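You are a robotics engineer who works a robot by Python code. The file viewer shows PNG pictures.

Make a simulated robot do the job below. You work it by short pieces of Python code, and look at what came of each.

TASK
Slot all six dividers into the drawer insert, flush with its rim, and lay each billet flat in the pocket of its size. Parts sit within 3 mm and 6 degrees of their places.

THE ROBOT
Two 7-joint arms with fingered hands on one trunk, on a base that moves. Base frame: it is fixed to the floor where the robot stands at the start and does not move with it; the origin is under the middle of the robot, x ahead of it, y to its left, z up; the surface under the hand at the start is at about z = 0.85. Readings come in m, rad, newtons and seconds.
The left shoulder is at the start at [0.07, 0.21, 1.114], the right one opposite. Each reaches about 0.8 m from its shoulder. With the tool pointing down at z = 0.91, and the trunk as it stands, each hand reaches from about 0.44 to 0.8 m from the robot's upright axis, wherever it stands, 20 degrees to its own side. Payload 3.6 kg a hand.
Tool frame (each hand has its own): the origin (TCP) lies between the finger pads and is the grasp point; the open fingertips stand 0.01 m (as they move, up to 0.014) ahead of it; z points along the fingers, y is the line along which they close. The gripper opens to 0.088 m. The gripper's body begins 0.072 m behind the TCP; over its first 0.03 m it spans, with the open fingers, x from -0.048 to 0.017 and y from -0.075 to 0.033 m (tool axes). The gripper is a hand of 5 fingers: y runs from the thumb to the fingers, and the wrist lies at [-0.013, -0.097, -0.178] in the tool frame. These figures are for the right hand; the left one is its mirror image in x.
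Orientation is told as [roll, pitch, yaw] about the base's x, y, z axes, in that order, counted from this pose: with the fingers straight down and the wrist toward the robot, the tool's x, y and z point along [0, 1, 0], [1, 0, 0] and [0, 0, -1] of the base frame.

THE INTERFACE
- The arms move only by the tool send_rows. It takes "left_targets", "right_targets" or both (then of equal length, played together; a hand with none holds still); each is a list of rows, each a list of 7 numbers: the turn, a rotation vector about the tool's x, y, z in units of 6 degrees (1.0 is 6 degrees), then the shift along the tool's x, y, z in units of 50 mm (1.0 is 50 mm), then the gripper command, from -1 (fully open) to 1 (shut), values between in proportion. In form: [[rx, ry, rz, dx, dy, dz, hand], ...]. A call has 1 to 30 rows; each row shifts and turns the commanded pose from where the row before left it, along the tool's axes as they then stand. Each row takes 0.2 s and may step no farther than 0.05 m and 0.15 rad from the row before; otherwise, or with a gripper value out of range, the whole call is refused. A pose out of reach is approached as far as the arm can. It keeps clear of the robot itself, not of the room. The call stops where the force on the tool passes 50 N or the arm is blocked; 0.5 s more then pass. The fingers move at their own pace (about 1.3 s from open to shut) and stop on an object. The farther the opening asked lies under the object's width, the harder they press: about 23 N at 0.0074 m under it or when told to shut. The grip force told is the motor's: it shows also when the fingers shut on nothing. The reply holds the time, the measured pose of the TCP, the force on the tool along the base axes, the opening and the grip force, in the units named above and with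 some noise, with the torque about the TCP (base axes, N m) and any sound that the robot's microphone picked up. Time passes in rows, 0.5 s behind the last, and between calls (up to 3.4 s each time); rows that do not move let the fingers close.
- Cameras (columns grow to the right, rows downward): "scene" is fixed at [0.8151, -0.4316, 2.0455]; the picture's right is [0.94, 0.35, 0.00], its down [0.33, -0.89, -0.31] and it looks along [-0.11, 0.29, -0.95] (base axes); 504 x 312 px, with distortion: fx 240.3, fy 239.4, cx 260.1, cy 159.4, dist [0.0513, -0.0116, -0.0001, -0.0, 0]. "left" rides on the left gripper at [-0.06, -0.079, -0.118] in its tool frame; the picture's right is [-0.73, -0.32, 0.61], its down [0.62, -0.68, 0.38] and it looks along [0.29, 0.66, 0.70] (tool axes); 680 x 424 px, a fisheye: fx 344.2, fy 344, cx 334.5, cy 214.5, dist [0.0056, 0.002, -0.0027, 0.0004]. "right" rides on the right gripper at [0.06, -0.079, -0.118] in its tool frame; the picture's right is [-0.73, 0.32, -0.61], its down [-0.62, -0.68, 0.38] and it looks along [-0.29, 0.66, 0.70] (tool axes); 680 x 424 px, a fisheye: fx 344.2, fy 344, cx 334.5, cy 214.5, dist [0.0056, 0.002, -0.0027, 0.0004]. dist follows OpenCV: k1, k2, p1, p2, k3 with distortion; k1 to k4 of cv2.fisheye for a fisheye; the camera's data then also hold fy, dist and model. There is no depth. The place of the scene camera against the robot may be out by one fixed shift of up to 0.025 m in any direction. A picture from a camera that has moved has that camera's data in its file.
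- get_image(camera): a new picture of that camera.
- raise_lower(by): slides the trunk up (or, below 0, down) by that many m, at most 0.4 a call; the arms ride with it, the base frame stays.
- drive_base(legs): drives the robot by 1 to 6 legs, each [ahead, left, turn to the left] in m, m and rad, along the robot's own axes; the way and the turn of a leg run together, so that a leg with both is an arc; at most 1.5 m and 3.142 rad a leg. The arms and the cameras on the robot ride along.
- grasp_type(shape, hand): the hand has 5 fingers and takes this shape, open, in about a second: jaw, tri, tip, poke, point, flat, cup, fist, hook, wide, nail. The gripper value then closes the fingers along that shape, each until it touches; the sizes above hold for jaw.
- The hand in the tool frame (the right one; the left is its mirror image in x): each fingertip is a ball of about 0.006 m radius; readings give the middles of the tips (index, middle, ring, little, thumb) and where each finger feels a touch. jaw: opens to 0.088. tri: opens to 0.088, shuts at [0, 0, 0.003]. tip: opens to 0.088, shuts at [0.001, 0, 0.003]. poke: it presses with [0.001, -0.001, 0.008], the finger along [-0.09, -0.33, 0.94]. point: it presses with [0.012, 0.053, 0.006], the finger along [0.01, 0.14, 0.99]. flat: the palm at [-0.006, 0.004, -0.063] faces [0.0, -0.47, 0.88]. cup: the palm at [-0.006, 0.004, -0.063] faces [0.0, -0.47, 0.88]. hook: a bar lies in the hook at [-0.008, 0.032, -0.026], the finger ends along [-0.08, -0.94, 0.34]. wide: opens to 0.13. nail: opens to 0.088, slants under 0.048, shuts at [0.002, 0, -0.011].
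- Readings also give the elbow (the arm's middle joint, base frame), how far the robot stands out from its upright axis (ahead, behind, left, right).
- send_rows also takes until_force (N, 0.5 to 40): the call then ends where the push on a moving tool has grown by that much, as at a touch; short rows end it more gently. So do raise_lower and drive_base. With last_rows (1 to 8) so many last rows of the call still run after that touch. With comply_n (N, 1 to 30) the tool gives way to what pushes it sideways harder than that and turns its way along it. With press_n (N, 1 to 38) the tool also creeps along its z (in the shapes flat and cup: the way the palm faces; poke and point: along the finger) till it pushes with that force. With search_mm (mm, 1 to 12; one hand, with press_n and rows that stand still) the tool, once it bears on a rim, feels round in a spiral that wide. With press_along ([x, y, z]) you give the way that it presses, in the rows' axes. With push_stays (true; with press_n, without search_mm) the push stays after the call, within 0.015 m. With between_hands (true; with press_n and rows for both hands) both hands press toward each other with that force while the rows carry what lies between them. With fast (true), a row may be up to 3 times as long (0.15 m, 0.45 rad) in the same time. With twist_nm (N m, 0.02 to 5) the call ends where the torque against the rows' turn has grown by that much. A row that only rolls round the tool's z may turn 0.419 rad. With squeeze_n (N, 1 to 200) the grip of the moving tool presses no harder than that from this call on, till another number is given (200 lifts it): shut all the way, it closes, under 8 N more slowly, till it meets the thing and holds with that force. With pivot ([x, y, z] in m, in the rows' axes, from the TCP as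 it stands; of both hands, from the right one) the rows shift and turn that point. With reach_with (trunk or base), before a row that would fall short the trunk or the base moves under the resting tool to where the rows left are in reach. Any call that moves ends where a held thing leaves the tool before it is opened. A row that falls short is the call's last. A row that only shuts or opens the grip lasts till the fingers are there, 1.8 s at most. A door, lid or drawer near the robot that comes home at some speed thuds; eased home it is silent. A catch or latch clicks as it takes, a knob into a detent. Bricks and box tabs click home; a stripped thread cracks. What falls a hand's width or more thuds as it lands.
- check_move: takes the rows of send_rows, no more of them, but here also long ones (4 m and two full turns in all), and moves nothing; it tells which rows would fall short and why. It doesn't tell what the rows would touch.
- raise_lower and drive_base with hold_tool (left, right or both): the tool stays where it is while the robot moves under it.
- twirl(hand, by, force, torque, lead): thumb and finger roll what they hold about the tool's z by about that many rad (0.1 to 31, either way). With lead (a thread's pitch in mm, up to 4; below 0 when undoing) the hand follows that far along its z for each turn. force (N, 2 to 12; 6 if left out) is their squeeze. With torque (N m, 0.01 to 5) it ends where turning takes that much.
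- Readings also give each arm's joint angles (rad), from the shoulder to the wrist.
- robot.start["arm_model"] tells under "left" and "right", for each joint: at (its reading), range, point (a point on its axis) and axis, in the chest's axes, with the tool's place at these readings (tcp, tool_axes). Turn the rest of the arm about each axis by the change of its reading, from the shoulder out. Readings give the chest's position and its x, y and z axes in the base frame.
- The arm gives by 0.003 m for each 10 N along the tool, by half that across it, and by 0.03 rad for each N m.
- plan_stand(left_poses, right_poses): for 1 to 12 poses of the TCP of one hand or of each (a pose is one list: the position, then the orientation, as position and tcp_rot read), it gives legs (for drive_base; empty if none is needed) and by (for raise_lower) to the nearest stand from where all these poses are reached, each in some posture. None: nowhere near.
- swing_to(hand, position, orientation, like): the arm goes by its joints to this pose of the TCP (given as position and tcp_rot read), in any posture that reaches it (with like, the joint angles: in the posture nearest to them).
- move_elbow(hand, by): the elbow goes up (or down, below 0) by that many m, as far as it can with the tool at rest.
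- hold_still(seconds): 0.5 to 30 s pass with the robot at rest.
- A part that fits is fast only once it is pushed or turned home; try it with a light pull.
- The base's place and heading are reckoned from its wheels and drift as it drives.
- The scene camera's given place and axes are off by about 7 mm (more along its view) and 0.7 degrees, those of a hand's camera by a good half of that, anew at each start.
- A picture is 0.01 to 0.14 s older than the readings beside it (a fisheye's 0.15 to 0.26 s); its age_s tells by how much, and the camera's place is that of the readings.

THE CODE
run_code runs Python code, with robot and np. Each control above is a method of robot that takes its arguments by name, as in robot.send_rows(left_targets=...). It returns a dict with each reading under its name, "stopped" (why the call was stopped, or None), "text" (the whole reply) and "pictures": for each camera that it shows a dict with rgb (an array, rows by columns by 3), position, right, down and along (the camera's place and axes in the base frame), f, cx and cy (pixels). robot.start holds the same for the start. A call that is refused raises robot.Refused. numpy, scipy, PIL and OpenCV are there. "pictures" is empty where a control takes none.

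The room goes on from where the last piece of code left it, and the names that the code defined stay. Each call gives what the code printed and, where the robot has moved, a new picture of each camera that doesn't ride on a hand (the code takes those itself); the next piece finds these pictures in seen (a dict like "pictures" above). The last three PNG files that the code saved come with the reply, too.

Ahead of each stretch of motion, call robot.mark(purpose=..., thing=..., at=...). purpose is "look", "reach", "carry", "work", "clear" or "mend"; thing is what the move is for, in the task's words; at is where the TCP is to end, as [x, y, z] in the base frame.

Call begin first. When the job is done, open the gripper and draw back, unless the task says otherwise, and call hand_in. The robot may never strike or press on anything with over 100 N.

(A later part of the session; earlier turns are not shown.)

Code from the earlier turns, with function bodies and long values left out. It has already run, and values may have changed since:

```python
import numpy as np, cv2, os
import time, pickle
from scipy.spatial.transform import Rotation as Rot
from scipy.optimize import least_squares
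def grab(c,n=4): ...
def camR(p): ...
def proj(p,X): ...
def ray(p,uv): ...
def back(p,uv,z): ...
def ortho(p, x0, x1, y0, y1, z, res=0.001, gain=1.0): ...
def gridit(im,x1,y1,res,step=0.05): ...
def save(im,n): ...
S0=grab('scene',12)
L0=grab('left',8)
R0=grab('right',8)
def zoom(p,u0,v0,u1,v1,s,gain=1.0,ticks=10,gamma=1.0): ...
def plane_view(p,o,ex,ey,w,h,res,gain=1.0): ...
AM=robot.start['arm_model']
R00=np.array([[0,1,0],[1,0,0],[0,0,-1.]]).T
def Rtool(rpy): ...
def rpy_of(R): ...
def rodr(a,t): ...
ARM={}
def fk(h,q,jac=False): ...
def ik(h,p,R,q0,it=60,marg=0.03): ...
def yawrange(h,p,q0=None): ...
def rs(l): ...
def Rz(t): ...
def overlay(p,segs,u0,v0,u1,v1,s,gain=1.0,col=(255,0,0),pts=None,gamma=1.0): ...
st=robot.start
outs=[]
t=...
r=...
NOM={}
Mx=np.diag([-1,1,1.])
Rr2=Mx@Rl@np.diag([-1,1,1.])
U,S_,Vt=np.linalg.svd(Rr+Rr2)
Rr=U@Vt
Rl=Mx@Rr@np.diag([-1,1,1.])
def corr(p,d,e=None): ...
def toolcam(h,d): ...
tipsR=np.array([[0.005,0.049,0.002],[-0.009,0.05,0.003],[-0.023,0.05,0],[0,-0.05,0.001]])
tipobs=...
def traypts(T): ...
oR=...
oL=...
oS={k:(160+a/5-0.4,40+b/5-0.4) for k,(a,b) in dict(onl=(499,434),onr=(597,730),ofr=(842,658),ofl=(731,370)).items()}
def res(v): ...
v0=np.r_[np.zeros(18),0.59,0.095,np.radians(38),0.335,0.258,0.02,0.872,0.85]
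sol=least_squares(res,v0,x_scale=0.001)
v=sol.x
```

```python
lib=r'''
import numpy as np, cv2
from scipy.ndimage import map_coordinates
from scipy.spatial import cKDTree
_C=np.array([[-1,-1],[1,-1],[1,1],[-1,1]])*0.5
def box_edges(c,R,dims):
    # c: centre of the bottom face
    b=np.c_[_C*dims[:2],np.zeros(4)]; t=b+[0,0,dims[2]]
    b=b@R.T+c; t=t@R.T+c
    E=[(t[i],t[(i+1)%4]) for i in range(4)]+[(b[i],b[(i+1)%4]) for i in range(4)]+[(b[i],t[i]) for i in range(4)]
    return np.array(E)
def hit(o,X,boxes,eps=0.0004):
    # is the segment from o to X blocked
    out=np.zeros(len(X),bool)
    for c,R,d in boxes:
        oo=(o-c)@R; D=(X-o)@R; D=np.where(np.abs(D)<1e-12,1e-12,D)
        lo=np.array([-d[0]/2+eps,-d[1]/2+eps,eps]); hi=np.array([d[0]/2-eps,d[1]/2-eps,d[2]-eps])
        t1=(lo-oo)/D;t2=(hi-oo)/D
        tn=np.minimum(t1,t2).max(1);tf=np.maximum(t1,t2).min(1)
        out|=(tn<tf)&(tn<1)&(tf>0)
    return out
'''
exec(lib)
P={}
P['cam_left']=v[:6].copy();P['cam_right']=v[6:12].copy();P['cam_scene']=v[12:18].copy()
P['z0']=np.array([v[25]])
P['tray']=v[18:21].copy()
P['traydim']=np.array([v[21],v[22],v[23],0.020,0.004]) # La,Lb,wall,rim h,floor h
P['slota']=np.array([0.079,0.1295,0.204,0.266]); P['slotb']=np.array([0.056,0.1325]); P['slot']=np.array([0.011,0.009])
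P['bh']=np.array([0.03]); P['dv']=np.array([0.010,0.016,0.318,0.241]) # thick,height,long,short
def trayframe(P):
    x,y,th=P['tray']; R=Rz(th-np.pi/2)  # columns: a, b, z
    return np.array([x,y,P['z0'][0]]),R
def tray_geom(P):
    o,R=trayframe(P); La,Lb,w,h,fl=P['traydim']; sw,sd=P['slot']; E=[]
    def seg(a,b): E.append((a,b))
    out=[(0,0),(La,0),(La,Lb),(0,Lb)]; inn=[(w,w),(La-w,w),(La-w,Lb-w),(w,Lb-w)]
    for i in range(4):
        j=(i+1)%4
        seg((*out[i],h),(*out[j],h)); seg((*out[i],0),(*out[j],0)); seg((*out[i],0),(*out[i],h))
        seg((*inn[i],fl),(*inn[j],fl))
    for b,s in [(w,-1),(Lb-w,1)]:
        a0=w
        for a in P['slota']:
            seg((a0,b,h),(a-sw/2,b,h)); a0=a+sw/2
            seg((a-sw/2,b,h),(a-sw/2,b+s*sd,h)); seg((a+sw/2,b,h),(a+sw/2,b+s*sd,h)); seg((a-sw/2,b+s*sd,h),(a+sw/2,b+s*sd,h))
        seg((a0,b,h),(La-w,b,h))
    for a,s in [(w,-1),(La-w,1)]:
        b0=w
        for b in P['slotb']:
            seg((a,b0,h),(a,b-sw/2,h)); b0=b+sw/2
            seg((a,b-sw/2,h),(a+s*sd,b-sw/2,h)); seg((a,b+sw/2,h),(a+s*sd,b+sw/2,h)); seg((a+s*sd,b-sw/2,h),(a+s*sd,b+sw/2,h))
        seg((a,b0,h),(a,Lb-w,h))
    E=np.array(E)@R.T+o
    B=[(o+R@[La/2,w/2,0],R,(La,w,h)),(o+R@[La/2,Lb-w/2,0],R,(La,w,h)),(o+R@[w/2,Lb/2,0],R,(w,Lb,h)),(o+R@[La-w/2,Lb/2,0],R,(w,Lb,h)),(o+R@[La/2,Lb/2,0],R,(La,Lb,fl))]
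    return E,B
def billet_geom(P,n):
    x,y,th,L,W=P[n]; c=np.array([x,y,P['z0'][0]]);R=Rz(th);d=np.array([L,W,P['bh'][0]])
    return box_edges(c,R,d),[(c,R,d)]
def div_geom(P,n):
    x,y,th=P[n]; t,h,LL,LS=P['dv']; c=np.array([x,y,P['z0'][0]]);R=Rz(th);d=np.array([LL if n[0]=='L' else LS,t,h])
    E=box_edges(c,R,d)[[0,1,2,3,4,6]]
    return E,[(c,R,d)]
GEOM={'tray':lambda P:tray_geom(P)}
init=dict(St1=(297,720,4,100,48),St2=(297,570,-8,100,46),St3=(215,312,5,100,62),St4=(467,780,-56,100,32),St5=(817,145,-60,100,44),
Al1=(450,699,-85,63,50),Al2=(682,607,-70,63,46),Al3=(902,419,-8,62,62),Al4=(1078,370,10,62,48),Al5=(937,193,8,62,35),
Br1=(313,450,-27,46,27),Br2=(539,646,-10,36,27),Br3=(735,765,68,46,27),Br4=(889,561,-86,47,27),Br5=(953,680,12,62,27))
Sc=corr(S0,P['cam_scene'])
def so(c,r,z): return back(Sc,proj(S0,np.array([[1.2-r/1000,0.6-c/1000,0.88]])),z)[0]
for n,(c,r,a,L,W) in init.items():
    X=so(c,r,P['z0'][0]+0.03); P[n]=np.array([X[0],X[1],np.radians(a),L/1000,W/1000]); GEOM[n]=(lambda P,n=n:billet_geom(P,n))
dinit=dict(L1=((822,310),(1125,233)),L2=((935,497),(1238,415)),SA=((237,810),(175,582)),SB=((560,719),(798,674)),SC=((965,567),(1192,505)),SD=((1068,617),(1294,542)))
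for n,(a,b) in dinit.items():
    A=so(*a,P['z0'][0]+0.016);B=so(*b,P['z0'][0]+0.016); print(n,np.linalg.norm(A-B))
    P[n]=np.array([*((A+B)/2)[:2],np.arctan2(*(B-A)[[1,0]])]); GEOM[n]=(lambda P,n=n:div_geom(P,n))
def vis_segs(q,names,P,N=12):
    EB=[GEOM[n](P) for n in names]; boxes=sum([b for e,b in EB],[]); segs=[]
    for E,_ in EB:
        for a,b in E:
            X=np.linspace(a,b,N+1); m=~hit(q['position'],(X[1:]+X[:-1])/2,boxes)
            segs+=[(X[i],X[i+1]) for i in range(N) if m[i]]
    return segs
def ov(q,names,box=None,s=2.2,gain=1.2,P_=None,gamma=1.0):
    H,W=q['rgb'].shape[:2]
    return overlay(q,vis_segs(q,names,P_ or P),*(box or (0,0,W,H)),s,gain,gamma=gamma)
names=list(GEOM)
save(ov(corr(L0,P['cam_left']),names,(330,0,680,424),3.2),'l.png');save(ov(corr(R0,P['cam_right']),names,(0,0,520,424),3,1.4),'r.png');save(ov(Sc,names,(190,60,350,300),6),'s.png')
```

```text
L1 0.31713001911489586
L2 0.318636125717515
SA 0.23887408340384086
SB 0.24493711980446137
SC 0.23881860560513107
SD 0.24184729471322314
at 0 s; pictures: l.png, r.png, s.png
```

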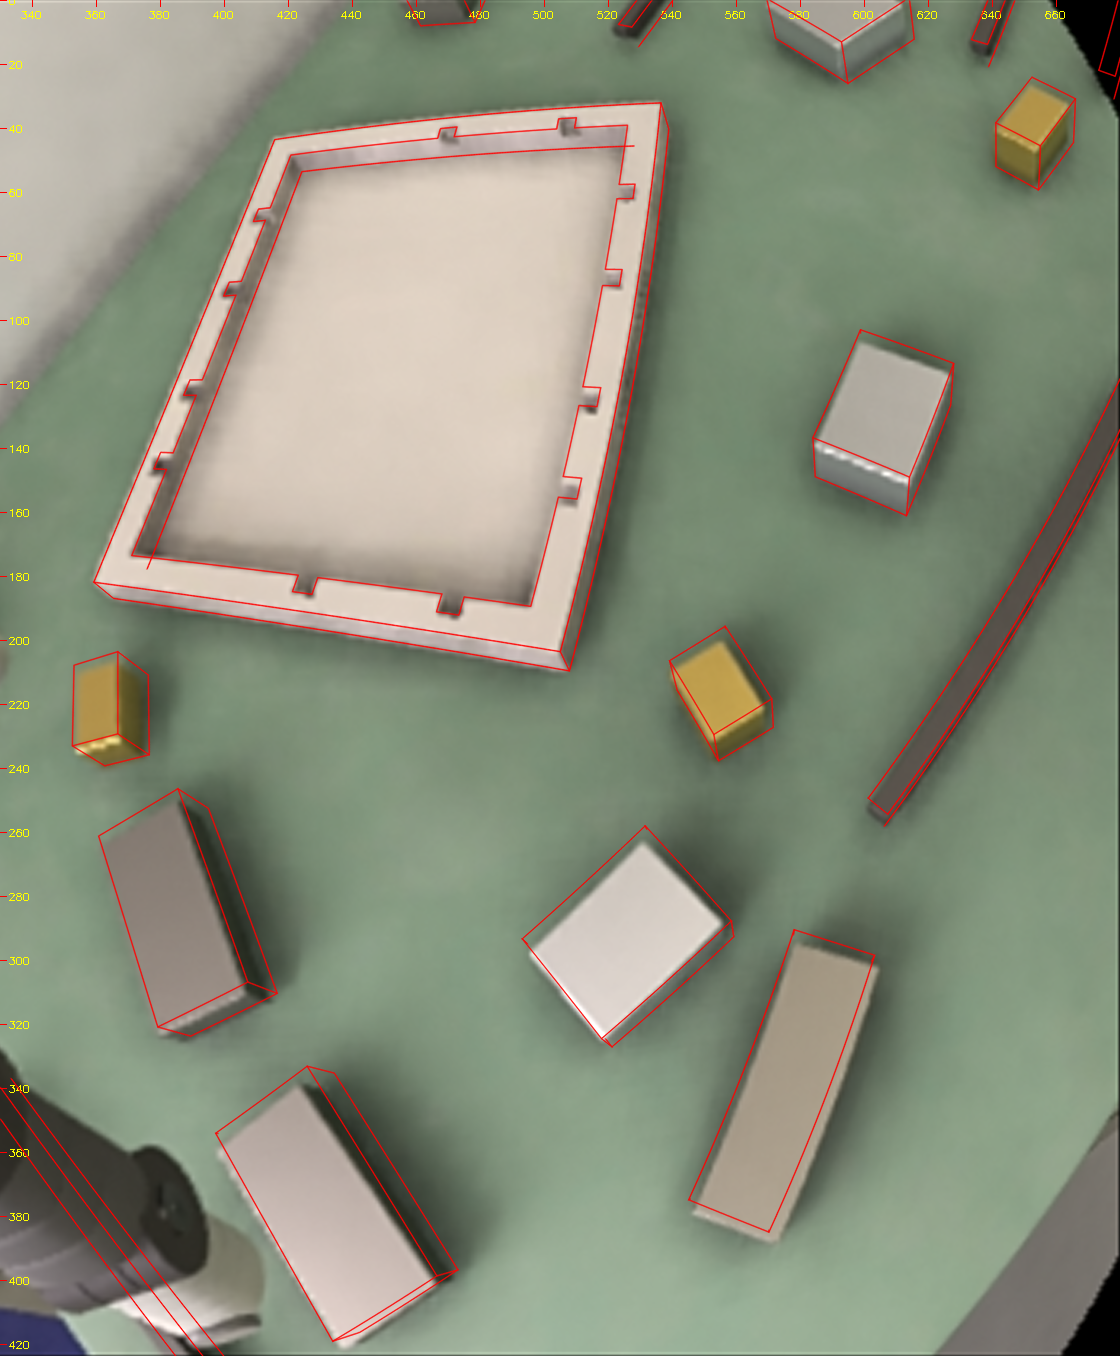

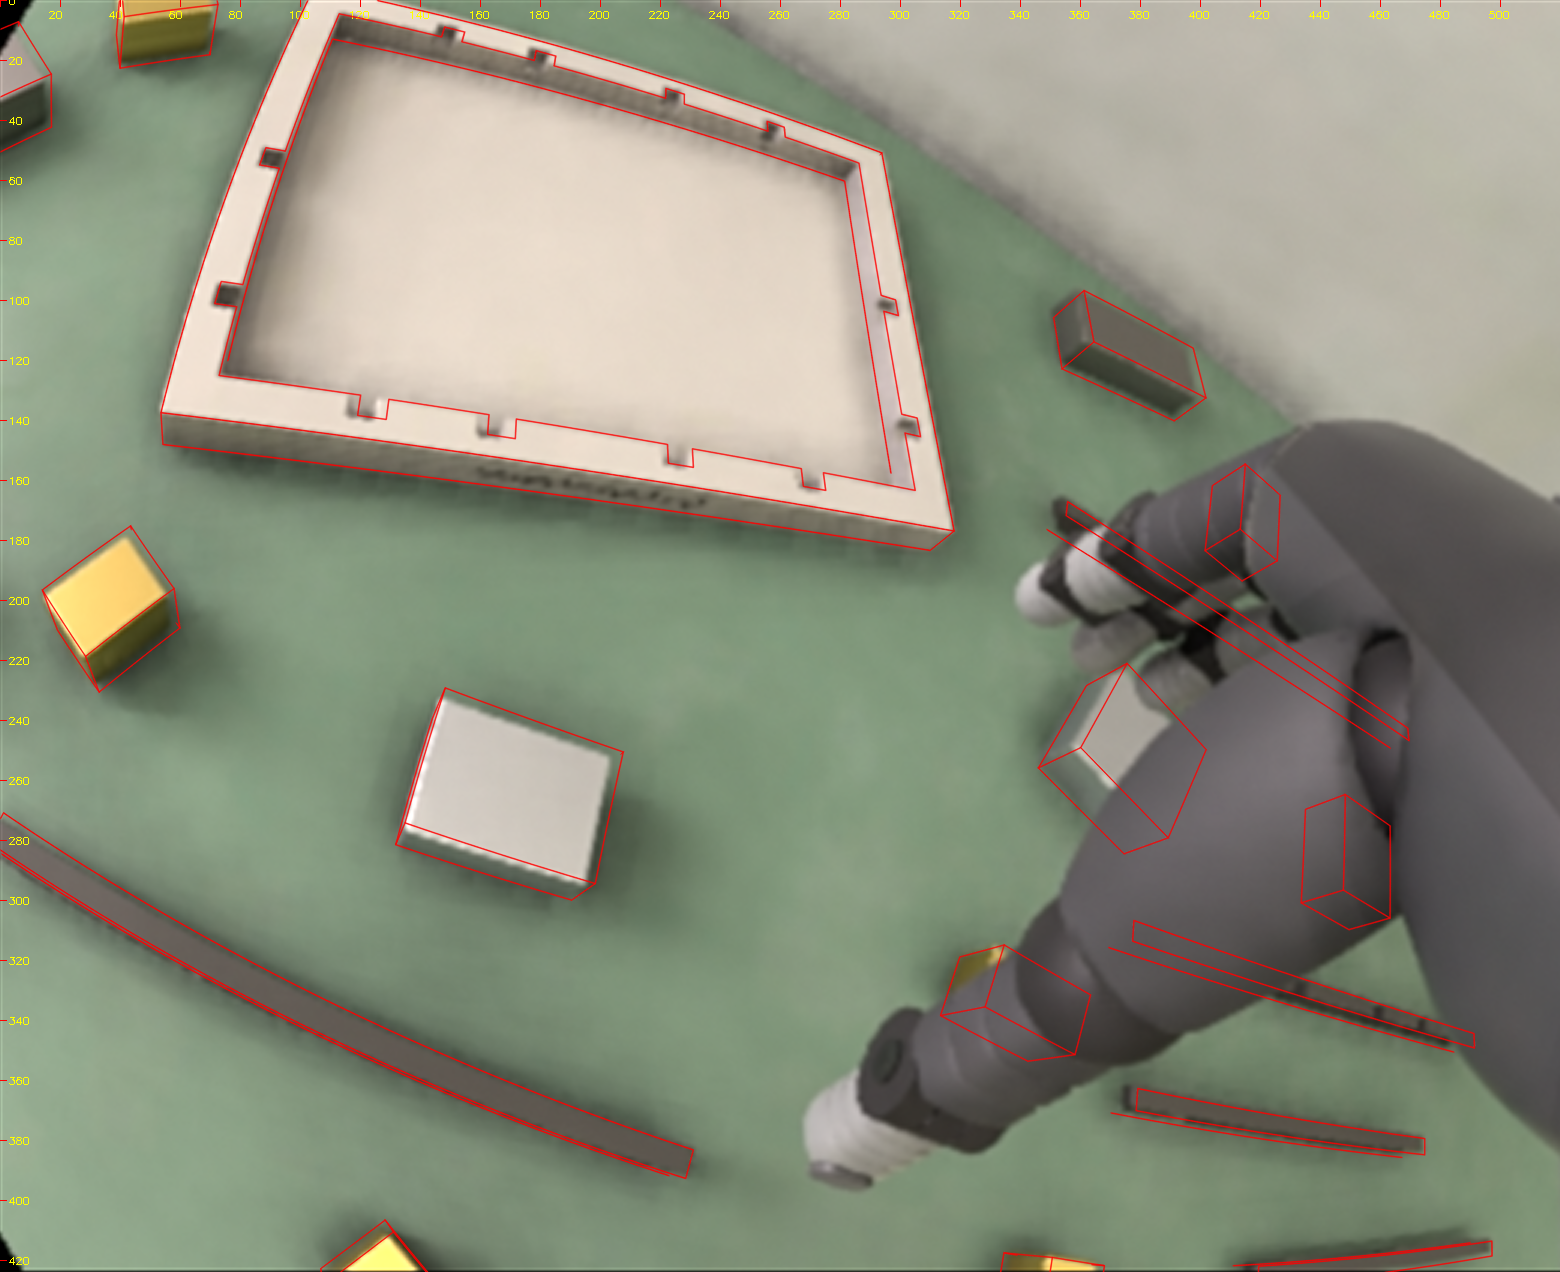

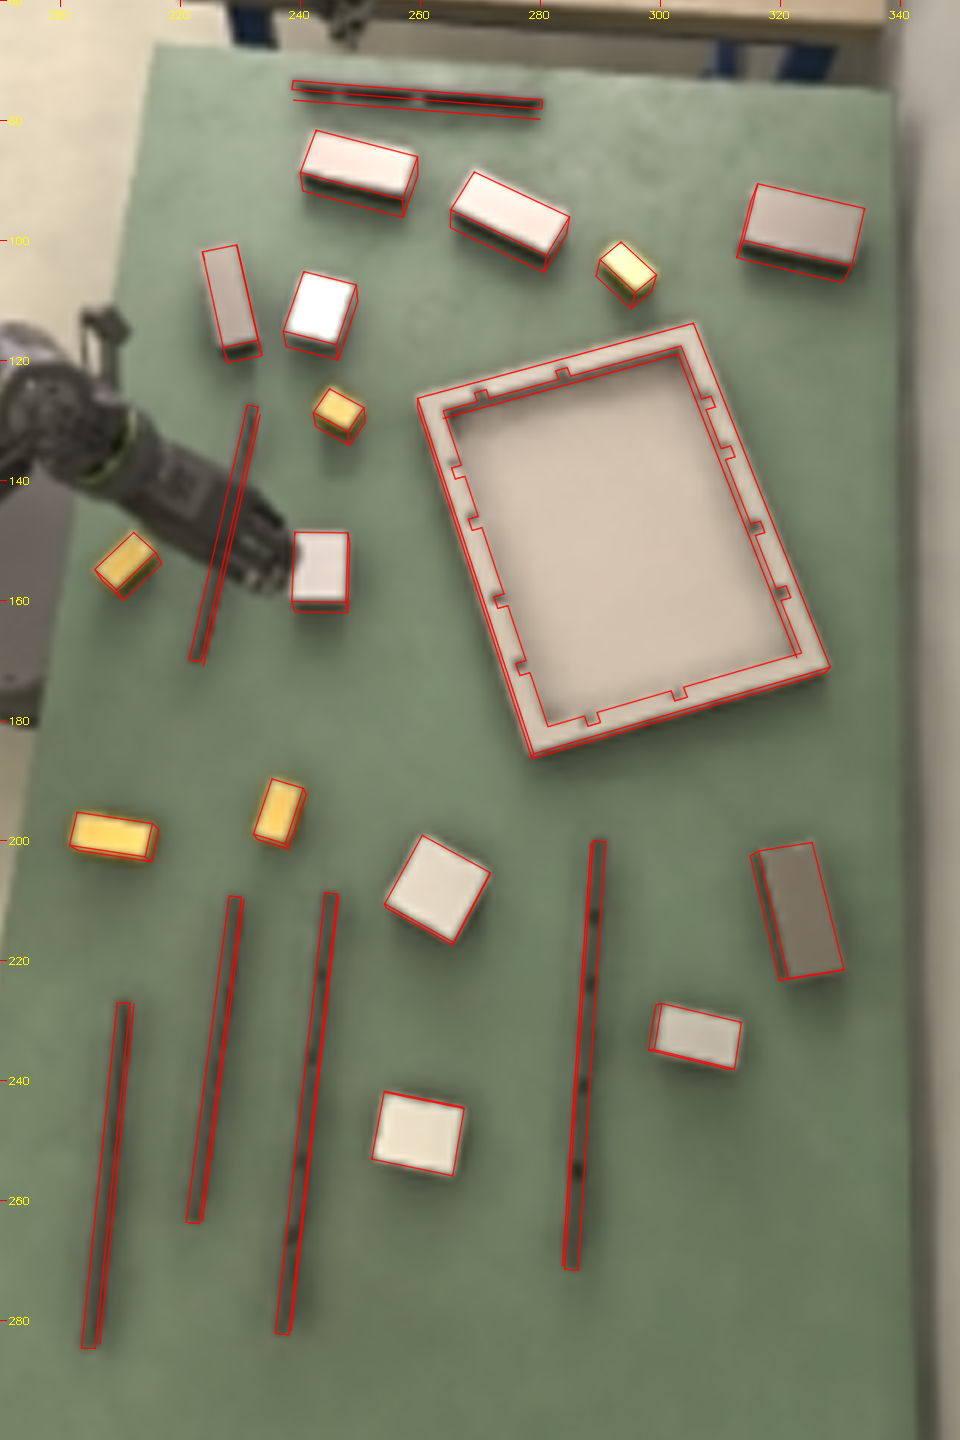

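```python
import copy
from scipy.sparse import lil_matrix
def polymask(polys,shape=(424,680),dil=4):
    m=np.zeros(shape,np.uint8)
    for pl in polys: cv2.fillPoly(m,[np.array(pl,np.int32)],1)
    return cv2.dilate(m,np.ones((2*dil+1,2*dil+1),np.uint8))>0
HR=[(338,200),(345,186),(365,172),(382,163),(432,141),(462,140),(520,165),(610,212),(680,170),(680,424),(530,424),(530,388),(485,352),(467,305),(440,322),(398,343),(380,355),(335,376),(325,385),(305,386),(288,397),(268,392),(267,372),(286,355),(290,340),(305,335),(340,312),(354,298),(360,275),(385,245),(378,228),(358,222),(355,210)]
HL=[(333,205),(322,186),(288,168),(232,144),(195,144),(135,174),(25,226),(0,220),(0,424),(165,424),(183,390),(196,334),(280,374),(330,400),(370,413),(395,424),(414,412),(412,388),(396,378),(380,356),(340,340),(322,320),(305,280),(272,250),(292,244),(314,230)]
def mkview(p,cam,epoch=0,mask=None,names=None,sig=0.35):
    V=dict(p=p,cam=cam,epoch=epoch,names=names,sig=sig,id=None)
    m=np.zeros(p['rgb'].shape[:2],bool) if mask is None else mask.copy()
    if cam!='scene':
        vv,uu=np.mgrid[:424,:680]; m|=np.hypot(uu-340,vv-212)>375
    m[:3]=m[-3:]=True; m[:,:3]=m[:,-3:]=True
    V['mask']=m; return V
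def vcam(V,P):
    d=P['cam_'+V['cam']]
    q=corr(V['p'],d,P.get('ep%d'%V['epoch']) if V['cam']!='scene' else None)
    if V['id'] and V['id'] in P:
        q=corr(q,P[V['id']])
    return q
def match(V,P,names,search=3.0,occ=None,thr=6.0,minsep=2.2,step=2.0):
    q=vcam(V,P); geo=V.get('geom',GEOM)
    EB={n:geo[n](P) for n in set(names)|set(occ or [])}; boxes=sum([b for e,b in EB.values()],[])
    rec=[]
    for n in names:
        E=EB[n][0]; uv=proj(q,E); Ls=np.linalg.norm(uv[:,0]-uv[:,1],axis=1)
        for i in range(len(E)):
            L=Ls[i]
            if L<4 or L>3000: continue
            mrg=min(2.0,L*0.4)/L; k=max(1,int(L*(1-2*mrg)/step)); k=min(k,80)
            ts=mrg+(np.arange(k)+.5)/k*(1-2*mrg)
            rec+=[(n,i,t) for t in ts]
    if not rec: V['m']={}; return
    A=np.array([EB[n][0][i] for n,i,t in rec]); T=np.array([r[2] for r in rec])
    X=A[:,0]+(A[:,1]-A[:,0])*T[:,None]; D=A[:,1]-A[:,0]; D/=np.linalg.norm(D,axis=1)[:,None]
    uv=proj(q,X); tg=proj(q,X+D*1e-4)-uv; tg/=np.linalg.norm(tg,axis=1)[:,None]; nr=np.c_[-tg[:,1],tg[:,0]]
    H,W=V['mask'].shape
    ok=(uv[:,0]>2)&(uv[:,0]<W-3)&(uv[:,1]>2)&(uv[:,1]<H-3)&((X-q['position'])@q['along']>0)
    ok[ok]&=~V['mask'][uv[ok,1].round().astype(int),uv[ok,0].round().astype(int)]
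    ok[ok]&=~hit(q['position'],X[ok],boxes)
    idx=np.where(ok)[0]
    V['m']={}
    if not len(idx): return
    eid=np.array([hash((rec[j][0],rec[j][1])) for j in idx]); tree=cKDTree(uv[idx])
    lo=np.full(len(idx),-search);hi=np.full(len(idx),search);good=np.ones(len(idx),bool)
    for k,nb in enumerate(tree.query_ball_point(uv[idx],2*search+1)):
        nb=np.array(nb); nb=nb[eid[nb]!=eid[k]]
        if not len(nb): continue
        j=idx[k]; dd=uv[idx[nb]]-uv[j]; par=(np.abs(tg[idx[nb]]@tg[j])>0.85)&(np.abs(dd@tg[j])<step*0.8)
        s=(dd@nr[j])[par]
        if len(s):
            if np.abs(s).min()<minsep and np.abs(s).min()>0.3: good[k]=False
            s=s[np.abs(s)>0.3]
            if (s>0).any(): hi[k]=min(hi[k],s[s>0].min()*0.55)
            if (s<0).any(): lo[k]=max(lo[k],s[s<0].max()*0.55)
    ss=np.arange(-search-1.5,search+1.51,0.25)
    pts=uv[idx][:,None,None]+ss[None,:,None,None]*nr[idx][:,None,None]+np.array([-1,0,1.])[None,None,:,None]*tg[idx][:,None,None]
    sh=pts.shape[:3]; pp=pts.reshape(len(idx),-1,2).astype(np.float32)
    if 'spl' not in V:
        from scipy.ndimage import spline_filter
        V['spl']=[spline_filter(V['p']['rgb'][...,c].astype(float),3) for c in range(3)]
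    prof=np.stack([map_coordinates(V['spl'][c],[pp[...,1],pp[...,0]],order=3,prefilter=False,mode='nearest') for c in range(3)],-1).reshape(*sh,3).mean(2)
    g=prof[:,6:]-prof[:,:-6]; sg=ss[3:-3]
    lum=g@[0.3,0.55,0.15]; G=np.sqrt(lum**2+0.6*((g-lum[...,None])**2).sum(-1))
    for k,j in enumerate(idx):
        if not good[k]: continue
        Gk=G[k]; pk=np.where((Gk[1:-1]>=Gk[:-2])&(Gk[1:-1]>Gk[2:]))[0]+1
        pk=pk[(sg[pk]>=lo[k])&(sg[pk]<=hi[k])]
        if not len(pk): continue
        b=pk[np.argmax(Gk[pk])]
        if Gk[b]<thr: continue
        den=Gk[b-1]-2*Gk[b]+Gk[b+1]; s=sg[b]+0.25*0.5*(Gk[b-1]-Gk[b+1])/den
        V['m'].setdefault(rec[j][0],[]).append((rec[j][1],rec[j][2],*(uv[j]+s*nr[j]),*nr[j],min(1,Gk[b]/30),np.sign(lum[k,b])))
    V['m']={n:np.array(a) for n,a in V['m'].items()}
def vres(V,P,only=None):
    q=vcam(V,P); geo=V.get('geom',GEOM); out={}
    for n,M in V['m'].items():
        if only is not None and n not in only: continue
        E=geo[n](P)[0][M[:,0].astype(int)]; X=E[:,0]+(E[:,1]-E[:,0])*M[:,1:2]
        out[n]=((proj(q,X)-M[:,2:4])*M[:,4:6]).sum(1)+P.get('bias_'+V['cam'],[0])[0]*M[:,7]
    return out
def solve(views,P,free,prior=None,iters=4,c=0.5,extra=None,cov=False):
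    # Gauss-Newton with Cauchy weights; prior: name -> (mean, sigma)
    P=copy.deepcopy(P); keys=[(n,i) for n in free for i in range(len(P[n]))]
    objs=set(sum([list(V['m']) for V in views],[]))
    for it in range(iters):
        r0=[vres(V,P) for V in views]; sl={};k=0;w=[];r=[]
        for vi,V in enumerate(views):
            for n,a in r0[vi].items():
                sl[vi,n]=slice(k,k+len(a));k+=len(a); r.append(a)
                w.append(V['m'][n][:,6]/V['sig']/np.sqrt(1+(a/c)**2)/np.sqrt(3))
        r=np.concatenate(r);w=np.concatenate(w); J=np.zeros((k,len(keys)))
        e0=extra(P) if extra else np.zeros(0); Je=np.zeros((len(e0),len(keys)))
        for j,(n,i) in enumerate(keys):
            P[n][i]+=1e-5
            for vi,V in enumerate(views):
                if n.startswith('cam_') and n!='cam_'+V['cam']: continue
                if n.startswith('bias_') and n!='bias_'+V['cam']: continue
                if n.startswith('ep') and n!='ep%d'%V['epoch']: continue
                if n.startswith('v_') and n!=V['id']: continue
                only=[n] if (n in objs and n!='tray') else None
                for m,a in vres(V,P,only).items(): J[sl[vi,m],j]=(a-r0[vi][m])/1e-5
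            if extra: Je[:,j]=(extra(P)-e0)/1e-5
            P[n][i]-=1e-5
        Hs=(J*w[:,None]).T@(J*w[:,None])+Je.T@Je; g=(J*w[:,None]).T@(r*w)+Je.T@e0
        for j,(n,i) in enumerate(keys):
            if prior and n in prior:
                s=np.broadcast_to(prior[n][1],len(P[n]))[i]; Hs[j,j]+=1/s**2; g[j]+=(P[n][i]-prior[n][0][i])/s**2
            else: Hs[j,j]+=1/0.02**2
        d=-np.linalg.solve(Hs,g)
        for j,(n,i) in enumerate(keys): P[n][i]+=d[j]
    sd=np.sqrt(np.diag(np.linalg.inv(Hs))); SD={}
    for j,(n,i) in enumerate(keys): SD.setdefault(n,[]).append(sd[j])
    P['_sd']={n:np.array(a) for n,a in SD.items()}; P['_rms']=np.median(np.abs(r))*1.48
    return P
def tipres(P):
    r=[]
    for h in ['left','right']:
        r+=list(((proj(toolcam(h,P['cam_'+h]),tipsR*[1 if h=='right' else -1,1,1])-tipobs[h])/1.5).ravel())
    return np.array(r)
VL=mkview(L0,'left',mask=polymask([HL])); VR=mkview(R0,'right',mask=polymask([HR]))
VS=mkview(S0,'scene',mask=polymask([[(190,115),(212,110),(215,125),(240,148),(240,160),(230,160),(195,138)]],(312,504),1),sig=0.25)
P['slota']=np.array([0.0758,0.1268,0.203,0.265]); P['bh'][0]=0.027
for n in init: P[n][3:]-=0.003
for c in ['left','right','scene']: P['bias_'+c]=np.array([0.])
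PRI={'cam_left':(np.zeros(6),[.004,.004,.01,.006,.006,.006]),'cam_right':(np.zeros(6),[.004,.004,.01,.006,.006,.006]),'cam_scene':(np.zeros(6),[.015]*3+[.012]*3),'z0':([0.85],0.005)}
for c in ['left','right','scene']: PRI['bias_'+c]=([0],0.2)
t=time.time()
allfree=[k for k in P if not k.startswith('_')]
for s in [4,3,2,1.5]:
    for V in (VL,VR): match(V,P,names,s)
    match(VS,P,names,min(s,1.5),step=1.2,minsep=1.6)
    P=solve([VL,VR,VS],P,allfree,PRI,3,c=s/4,extra=tipres); print(P['_rms'],time.time()-t)
def show(P,keys):
    for k in keys: print(k,P[k].round(4),'+-',(P['_sd'][k]*1000).round(1) if k in P['_sd'] else '')
show(P,allfree)
save(ov(vcam(VL,P),names,(330,0,680,424),3.2),'l.png');save(ov(vcam(VR,P),names,(0,0,520,424),3,1.4),'r.png');save(ov(vcam(VS,P),names,(190,60,350,300),6),'s.png')
```

```text
0.21694733747548092 3.68101167678833
0.19574068461786864 6.503947496414185
0.18367894917059135 9.584417819976807
0.17650238507521976 12.653648138046265
cam_left [-0.0029 -0.0025  0.013   0.0016  0.0039  0.0025] +- [0.4 0.5 0.8 1.5 1.3 1.1]
cam_right [ 0.0005  0.0005  0.0017 -0.0038  0.0022  0.0055] +- [0.4 0.4 1.  1.4 1.2 1.3]
cam_scene [ 0.0131  0.0012 -0.0037 -0.0055 -0.0133 -0.0045] +- [4.7 3.7 3.4 2.7 3.6 1.9]
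z0 [0.8426] +- [1.8]
tray [0.6096 0.0963 0.6457] +- [1.  0.4 1.7]
traydim [0.3408 0.2635 0.0184 0.0201 0.0039] +- [1.2 1.  0.2 0.3 0.3]
slota [0.0754 0.1261 0.2032 0.2654] +- [0.5 0.7 0.9 1.1]
slotb [0.0551 0.1323] +- [0.5 0.7]
slot [0.0112 0.0097] +- [0.4 0.2]
bh [0.0239] +- [0.3]
dv [0.0116 0.0129 0.3228 0.248 ] +- [ 0.4  0.9 16.4  1.6]
St1 [0.4707 0.3022 0.12   0.1008 0.0459] +- [0.8 0.9 3.8 0.7 0.3]
St2 [ 0.6282  0.3025 -0.1439  0.0931  0.0462] +- [1.2 1.  6.3 0.9 0.8]
St3 [0.8841 0.3835 0.1025 0.0994 0.0625] +- [ 2.2  1.7 15.1  2.   1.2]
St4 [ 0.4102  0.1277 -0.9607  0.1015  0.0339] +- [0.6 0.5 3.3 0.5 0.2]
St5 [ 1.059  -0.2197 -1.0611  0.1041  0.0458] +- [ 2.7  1.4 11.4  1.3  1. ]
Al1 [ 0.4949  0.1463 -1.4463  0.0615  0.0456] +- [0.7 0.5 5.9 0.4 0.3]
Al2 [ 0.5887 -0.0869 -1.2116  0.0618  0.0457] +- [0.9 0.6 4.4 0.4 0.2]
Al3 [ 0.7822 -0.3063 -0.1494  0.0622  0.0595] +- [ 1.7  1.8 11.9  0.8  2.7]
Al4 [ 0.834  -0.487   0.1824  0.0618  0.0472] +- [ 2.1  2.1 16.6  1.3  0.9]
Al5 [ 1.0114 -0.3424  0.1614  0.0628  0.0357] +- [ 9.1  2.2 17.  17.9  0.9]
Br1 [ 0.7457  0.286  -0.44    0.0464  0.0261] +- [ 1.6  1.  14.3  0.8  0.6]
Br2 [ 0.5491  0.0578 -0.1777  0.0345  0.0255] +- [0.8 0.4 9.6 0.3 0.3]
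Br3 [ 0.4289 -0.1418  1.2549  0.0442  0.0272] +- [ 1.   1.2 18.7  2.   1.6]
Br4 [ 0.6379 -0.2954 -1.4886  0.0469  0.0256] +- [ 1.2  1.3 14.4  1.   0.6]
Br5 [ 0.5179 -0.3638  0.1881  0.0612  0.028 ] +- [ 1.5  1.9 18.6  2.2  2.3]
L1 [ 0.9322 -0.3718 -1.3165] +- [2.9 8.1 3.1]
L2 [ 0.7428 -0.4884 -1.2962] +- [2.7 8.2 2.8]
SA [0.4934 0.3974 0.2722] +- [19.3  5.6  8.1]
SB [ 0.4952 -0.0807 -1.3693] +- [0.7 1.  3.3]
SC [ 0.6632 -0.4898 -1.3028] +- [1.5 2.4 4. ]
SD [ 0.6202 -0.5954 -1.2546] +- [1.8 4.2 5.9]
bias_left [-0.0217] +- [45.5]
bias_right [-0.0627] +- [55.8]
bias_scene [0.0258] +- [31.7]
at 0 s; pictures: l.png, r.png, s.png
```

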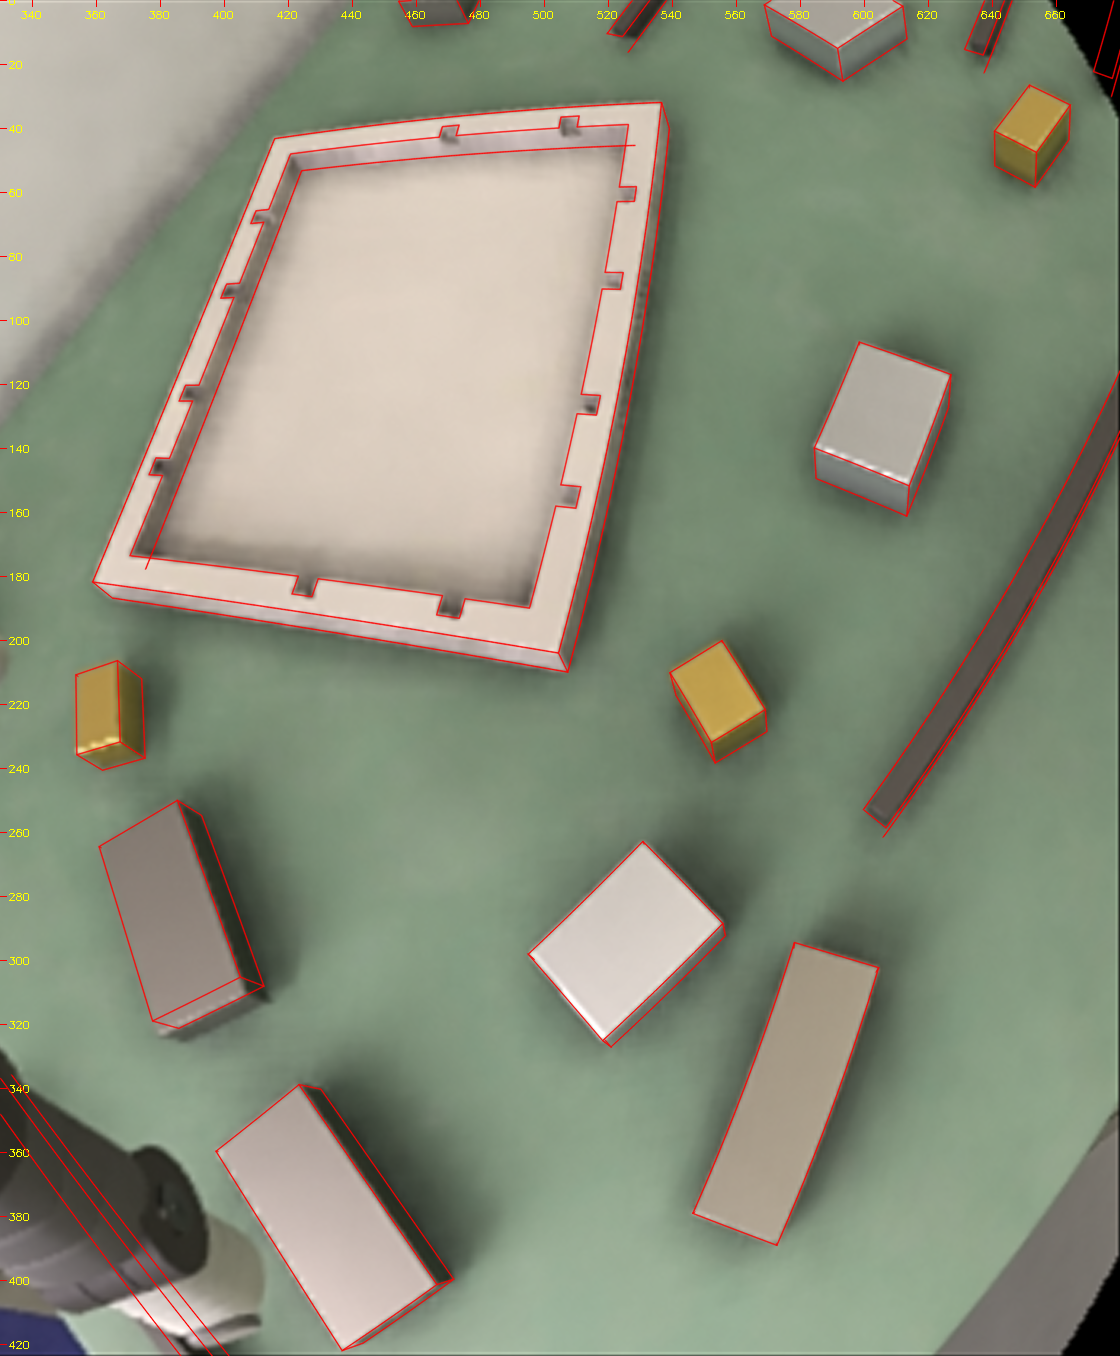

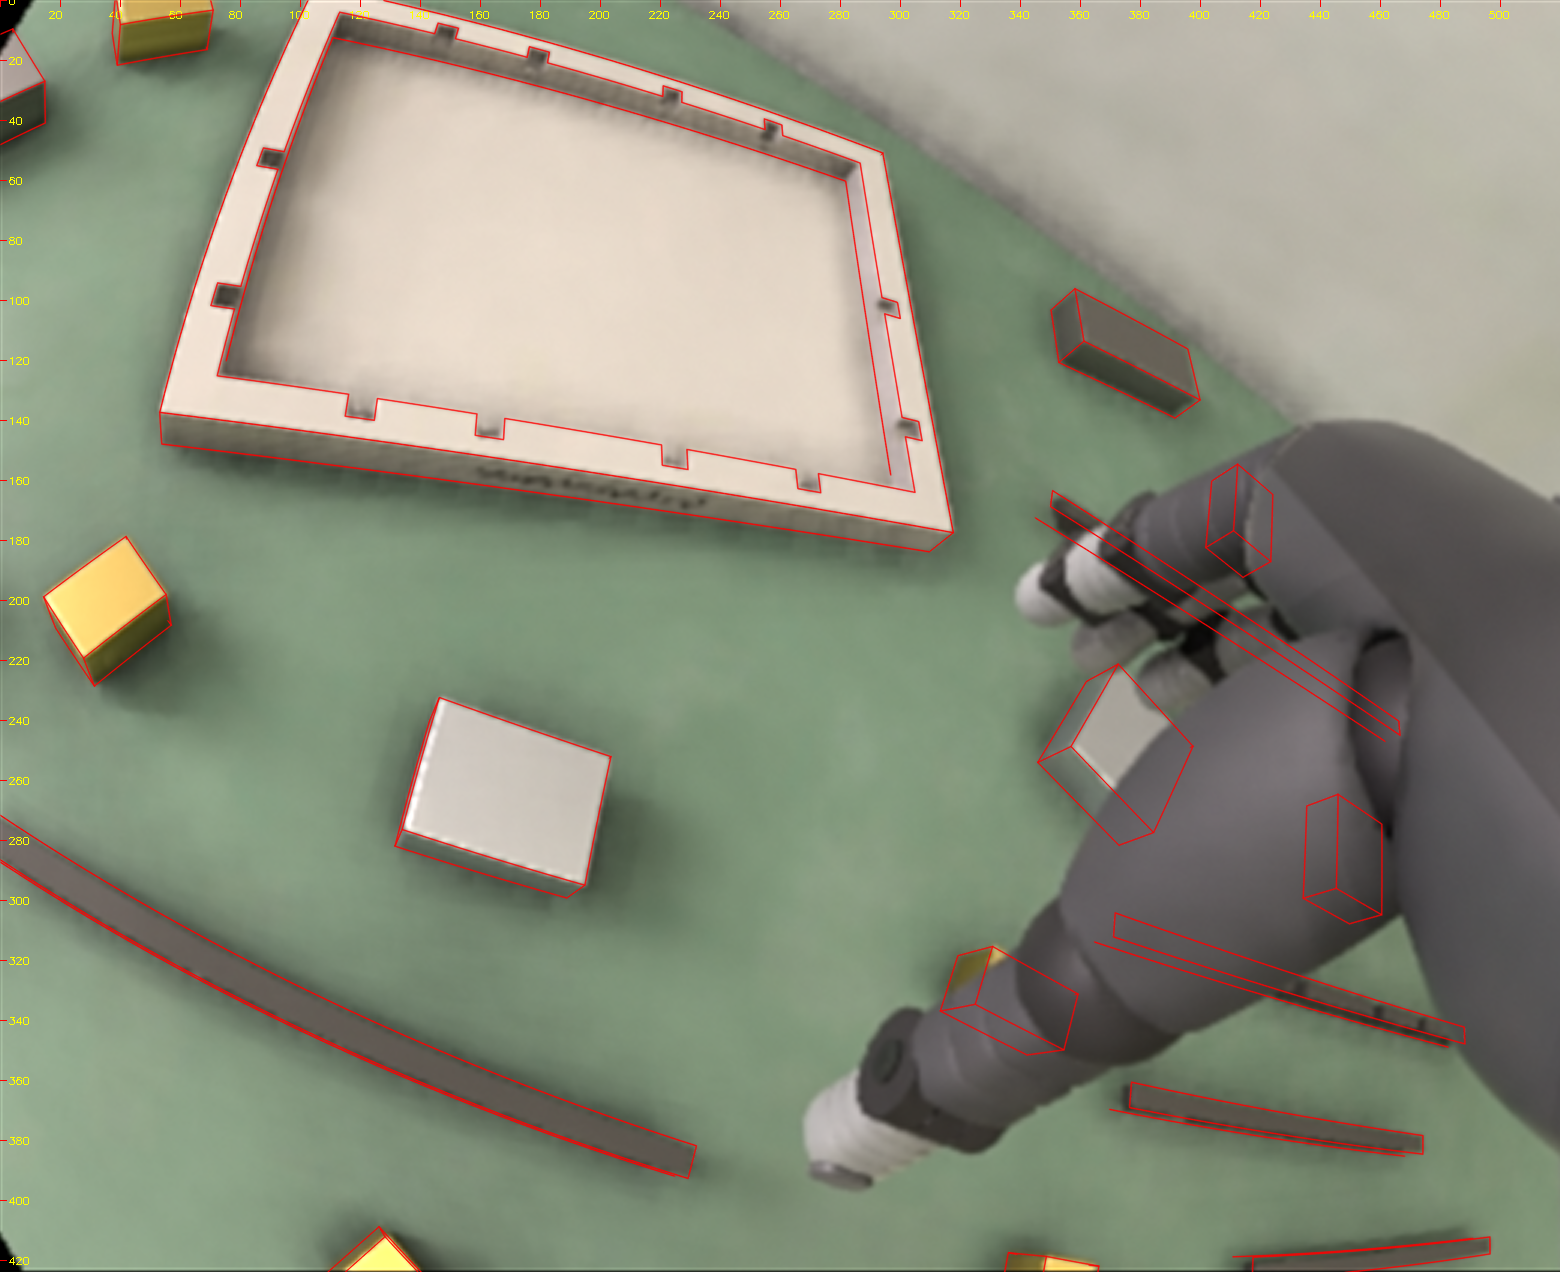

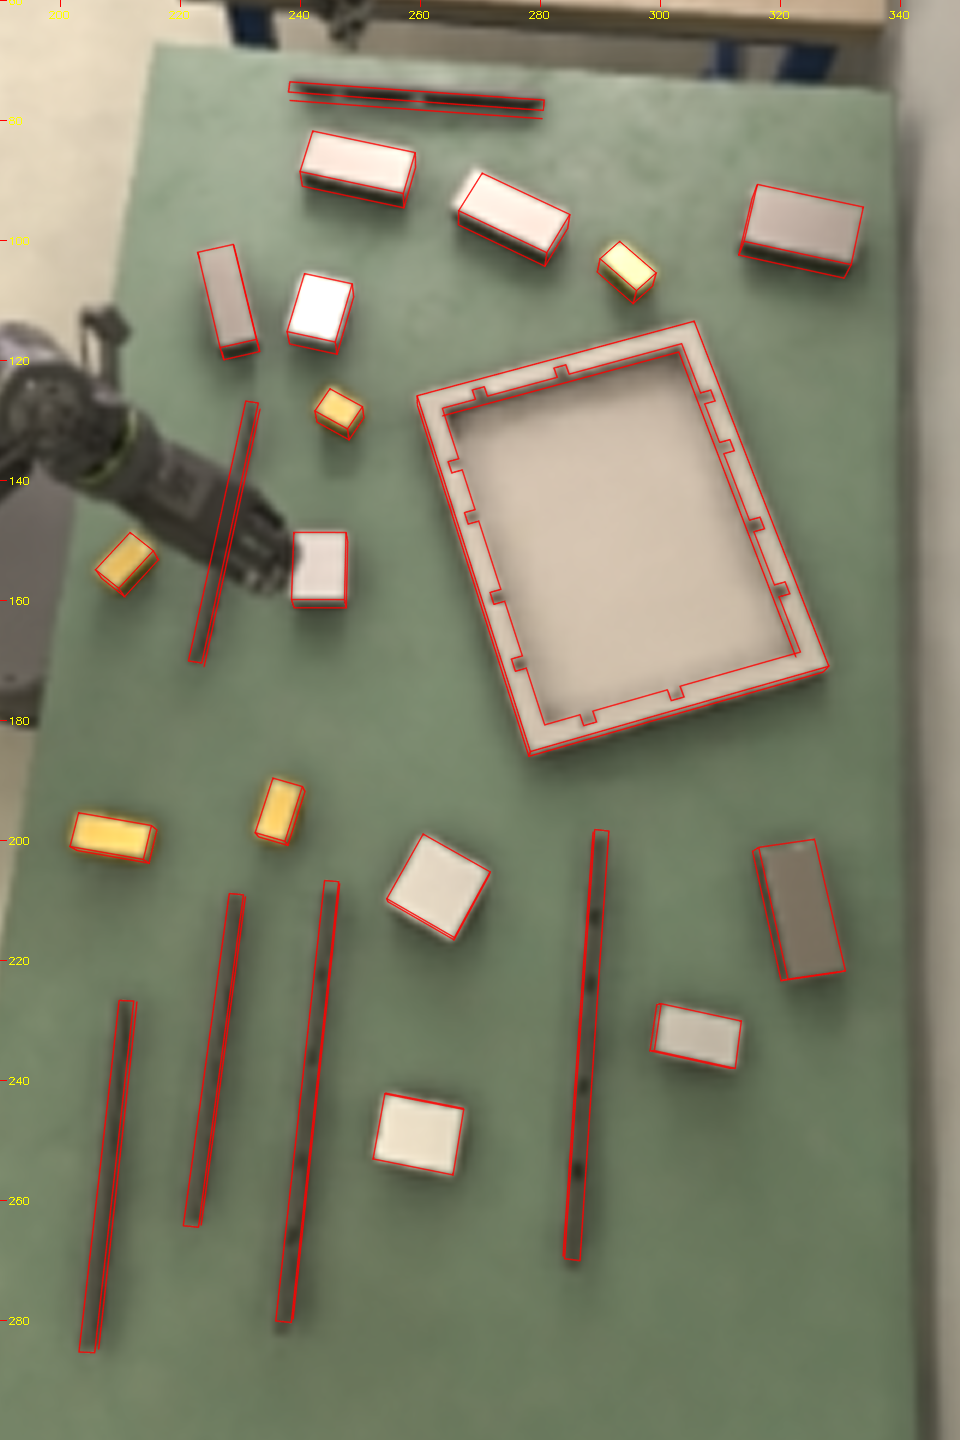

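```python
Sc=vcam(VS,P)
o=zoom(S0,40,0,260,220,5.5,1.5,20,gamma=0.7)
def dr(o,X,box,s,col):
    uv=(proj(Sc,X)-box)*s; cv2.polylines(o,[np.round(uv).astype(np.int32)],False,col,1,cv2.LINE_AA)
th=np.linspace(0,2*np.pi,60)
for z,col in [(0.2,(255,0,0)),]:
    dr(o,np.c_[0.27*np.cos(th),0.27*np.sin(th),z+0*th],[40,0],5.5,col)
dr(o,np.array([[0,0,0],[0,0,1.113],[0.07,0.21,1.113],[0.07,-0.21,1.113],[0,0,1.113]]),[40,0],5.5,(0,255,255))
save(o,'s.png')
z0=P['z0'][0]
for uv in [(216,67.5),(338,75.5),(174,311),(343,311),(196,180)]:
    print(uv,back(Sc,[uv],z0))
for nm,kw in [('St5',dict(right_poses=[[1.059,-0.22,0.862,0,0,np.radians(29)]])),('St3r',dict(right_poses=[[0.884,0.383,0.862,0,0,np.radians(96)]])),('St3l',dict(left_poses=[[0.884,0.383,0.862,0,0,np.radians(-84)]])),('L1',dict(right_poses=[[0.932,-0.372,0.86,0,0,np.radians(14.5)],[0.817,0.04,0.865,0,0,np.radians(37)]])),('wall',dict(right_poses=[[1.3,-0.22,0.862,0,0,np.radians(29)]]))]:
    try:
        r=robot.plan_stand(**kw); print(nm,r['text'])
    except Exception as e: print(nm,e)
```

```text
(216, 67.5) [[0.2275 0.3707 0.8426]]
(338, 75.5) [[0.9201 0.5667 0.8426]]
(174, 311) [[ 0.5765 -0.8507  0.8426]]
(343, 311) [[ 1.2555 -0.5898  0.8426]]
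(196, 180) [[ 0.411  -0.2951  0.8426]]
St5 legs: [[0.375, -0.075, 0.0], [0.0, 0.0, 0.262]]
by: 0.0
St3r legs: None
by: None
St3l legs: [[0.3, 0.0, 0.0], [0.0, 0.0, -0.262]]
by: 0.0
L1 legs: [[0.3, -0.075, 0.0]]
by: 0.0
wall legs: None
by: None
at 0 s; pictures: scene, s.png
```

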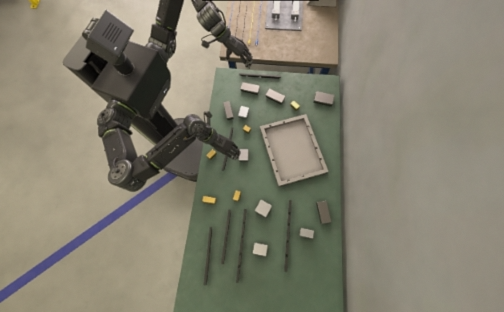

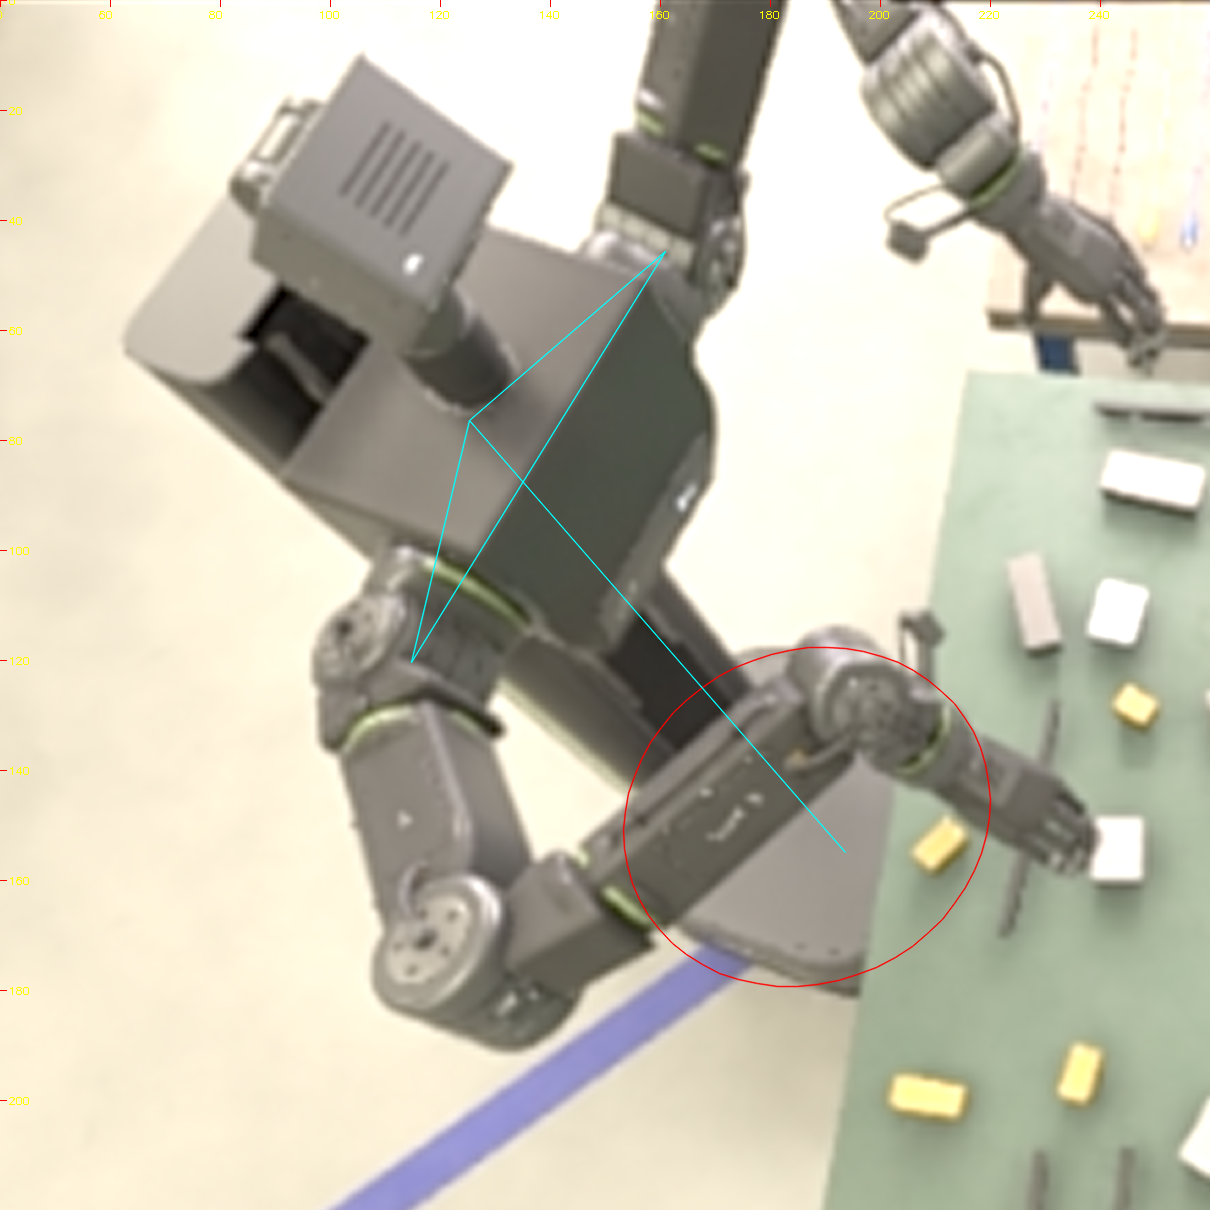

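```python
def symm(uvR,uvL):
    f=lambda v:np.r_[proj(Sc,np.array([v[0],-v[1],v[2]]))-uvR,proj(Sc,np.array([v[0],v[1],v[2]]))-uvL]
    s=least_squares(f,[0.1,0.1,1.0]); return s.x,s.fun
print('front bottom',symm((149,118),(170,80)))
print('front top',symm((127,102),(158,52)))
print('rear top',symm((92,86),(122,40)))
for uv in [(149,118),(170,80),(160,102),(165,90)]:
    print(uv,[back(Sc,[uv],z)[0].round(3).tolist() for z in (0.85,0.9,0.95,1.0)])
def strip(q,n,side,gain=2.0,res=0.0002):
    x,y,th=P[n];R=Rz(th);L=0.34 if n[0]=='L' else 0.27
    return plane_view(q,np.array([x,y,P['z0'][0]+0.014])-R[:,0]*L/2+R[:,1]*0.02,R[:,0],-R[:,1],L,0.04,res,gain)
rows=[]
for q,n in [(vcam(VR,P),'SB'),(vcam(VL,P),'SB'),(Sc,'SB'),(vcam(VR,P),'SC'),(Sc,'SC'),(vcam(VR,P),'SD'),(Sc,'SD'),(Sc,'SA')]:
    s_=strip(q,n,0,1.8).copy(); cv2.putText(s_,n+' '+q['name'],(5,20),0,0.6,(255,0,0),2); rows.append(s_[:,:1350])
save(np.vstack(rows),'s.png')
```

```text
front bottom (array([0.1206, 0.1137, 0.9996]), array([-0.3202, -0.1861,  0.3391,  0.1935]))
front top (array([0.1225, 0.1337, 1.1739]), array([ 0.0765,  0.0477, -0.0828, -0.0503]))
rear top (array([-0.0368,  0.1233,  1.1882]), array([-0.4563, -0.3155,  0.4916,  0.331 ]))
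(149, 118) [[0.022, -0.069, 0.85], [0.055, -0.084, 0.9], [0.089, -0.099, 0.95], [0.123, -0.114, 1.0]]
(170, 80) [[0.017, 0.192, 0.85], [0.051, 0.166, 0.9], [0.085, 0.14, 0.95], [0.119, 0.114, 1.0]]
(160, 102) [[0.031, 0.042, 0.85], [0.064, 0.022, 0.9], [0.097, 0.002, 0.95], [0.131, -0.017, 1.0]]
(165, 90) [[0.021, 0.121, 0.85], [0.055, 0.098, 0.9], [0.088, 0.075, 0.95], [0.122, 0.053, 1.0]]
at 0 s; pictures: s.png
```

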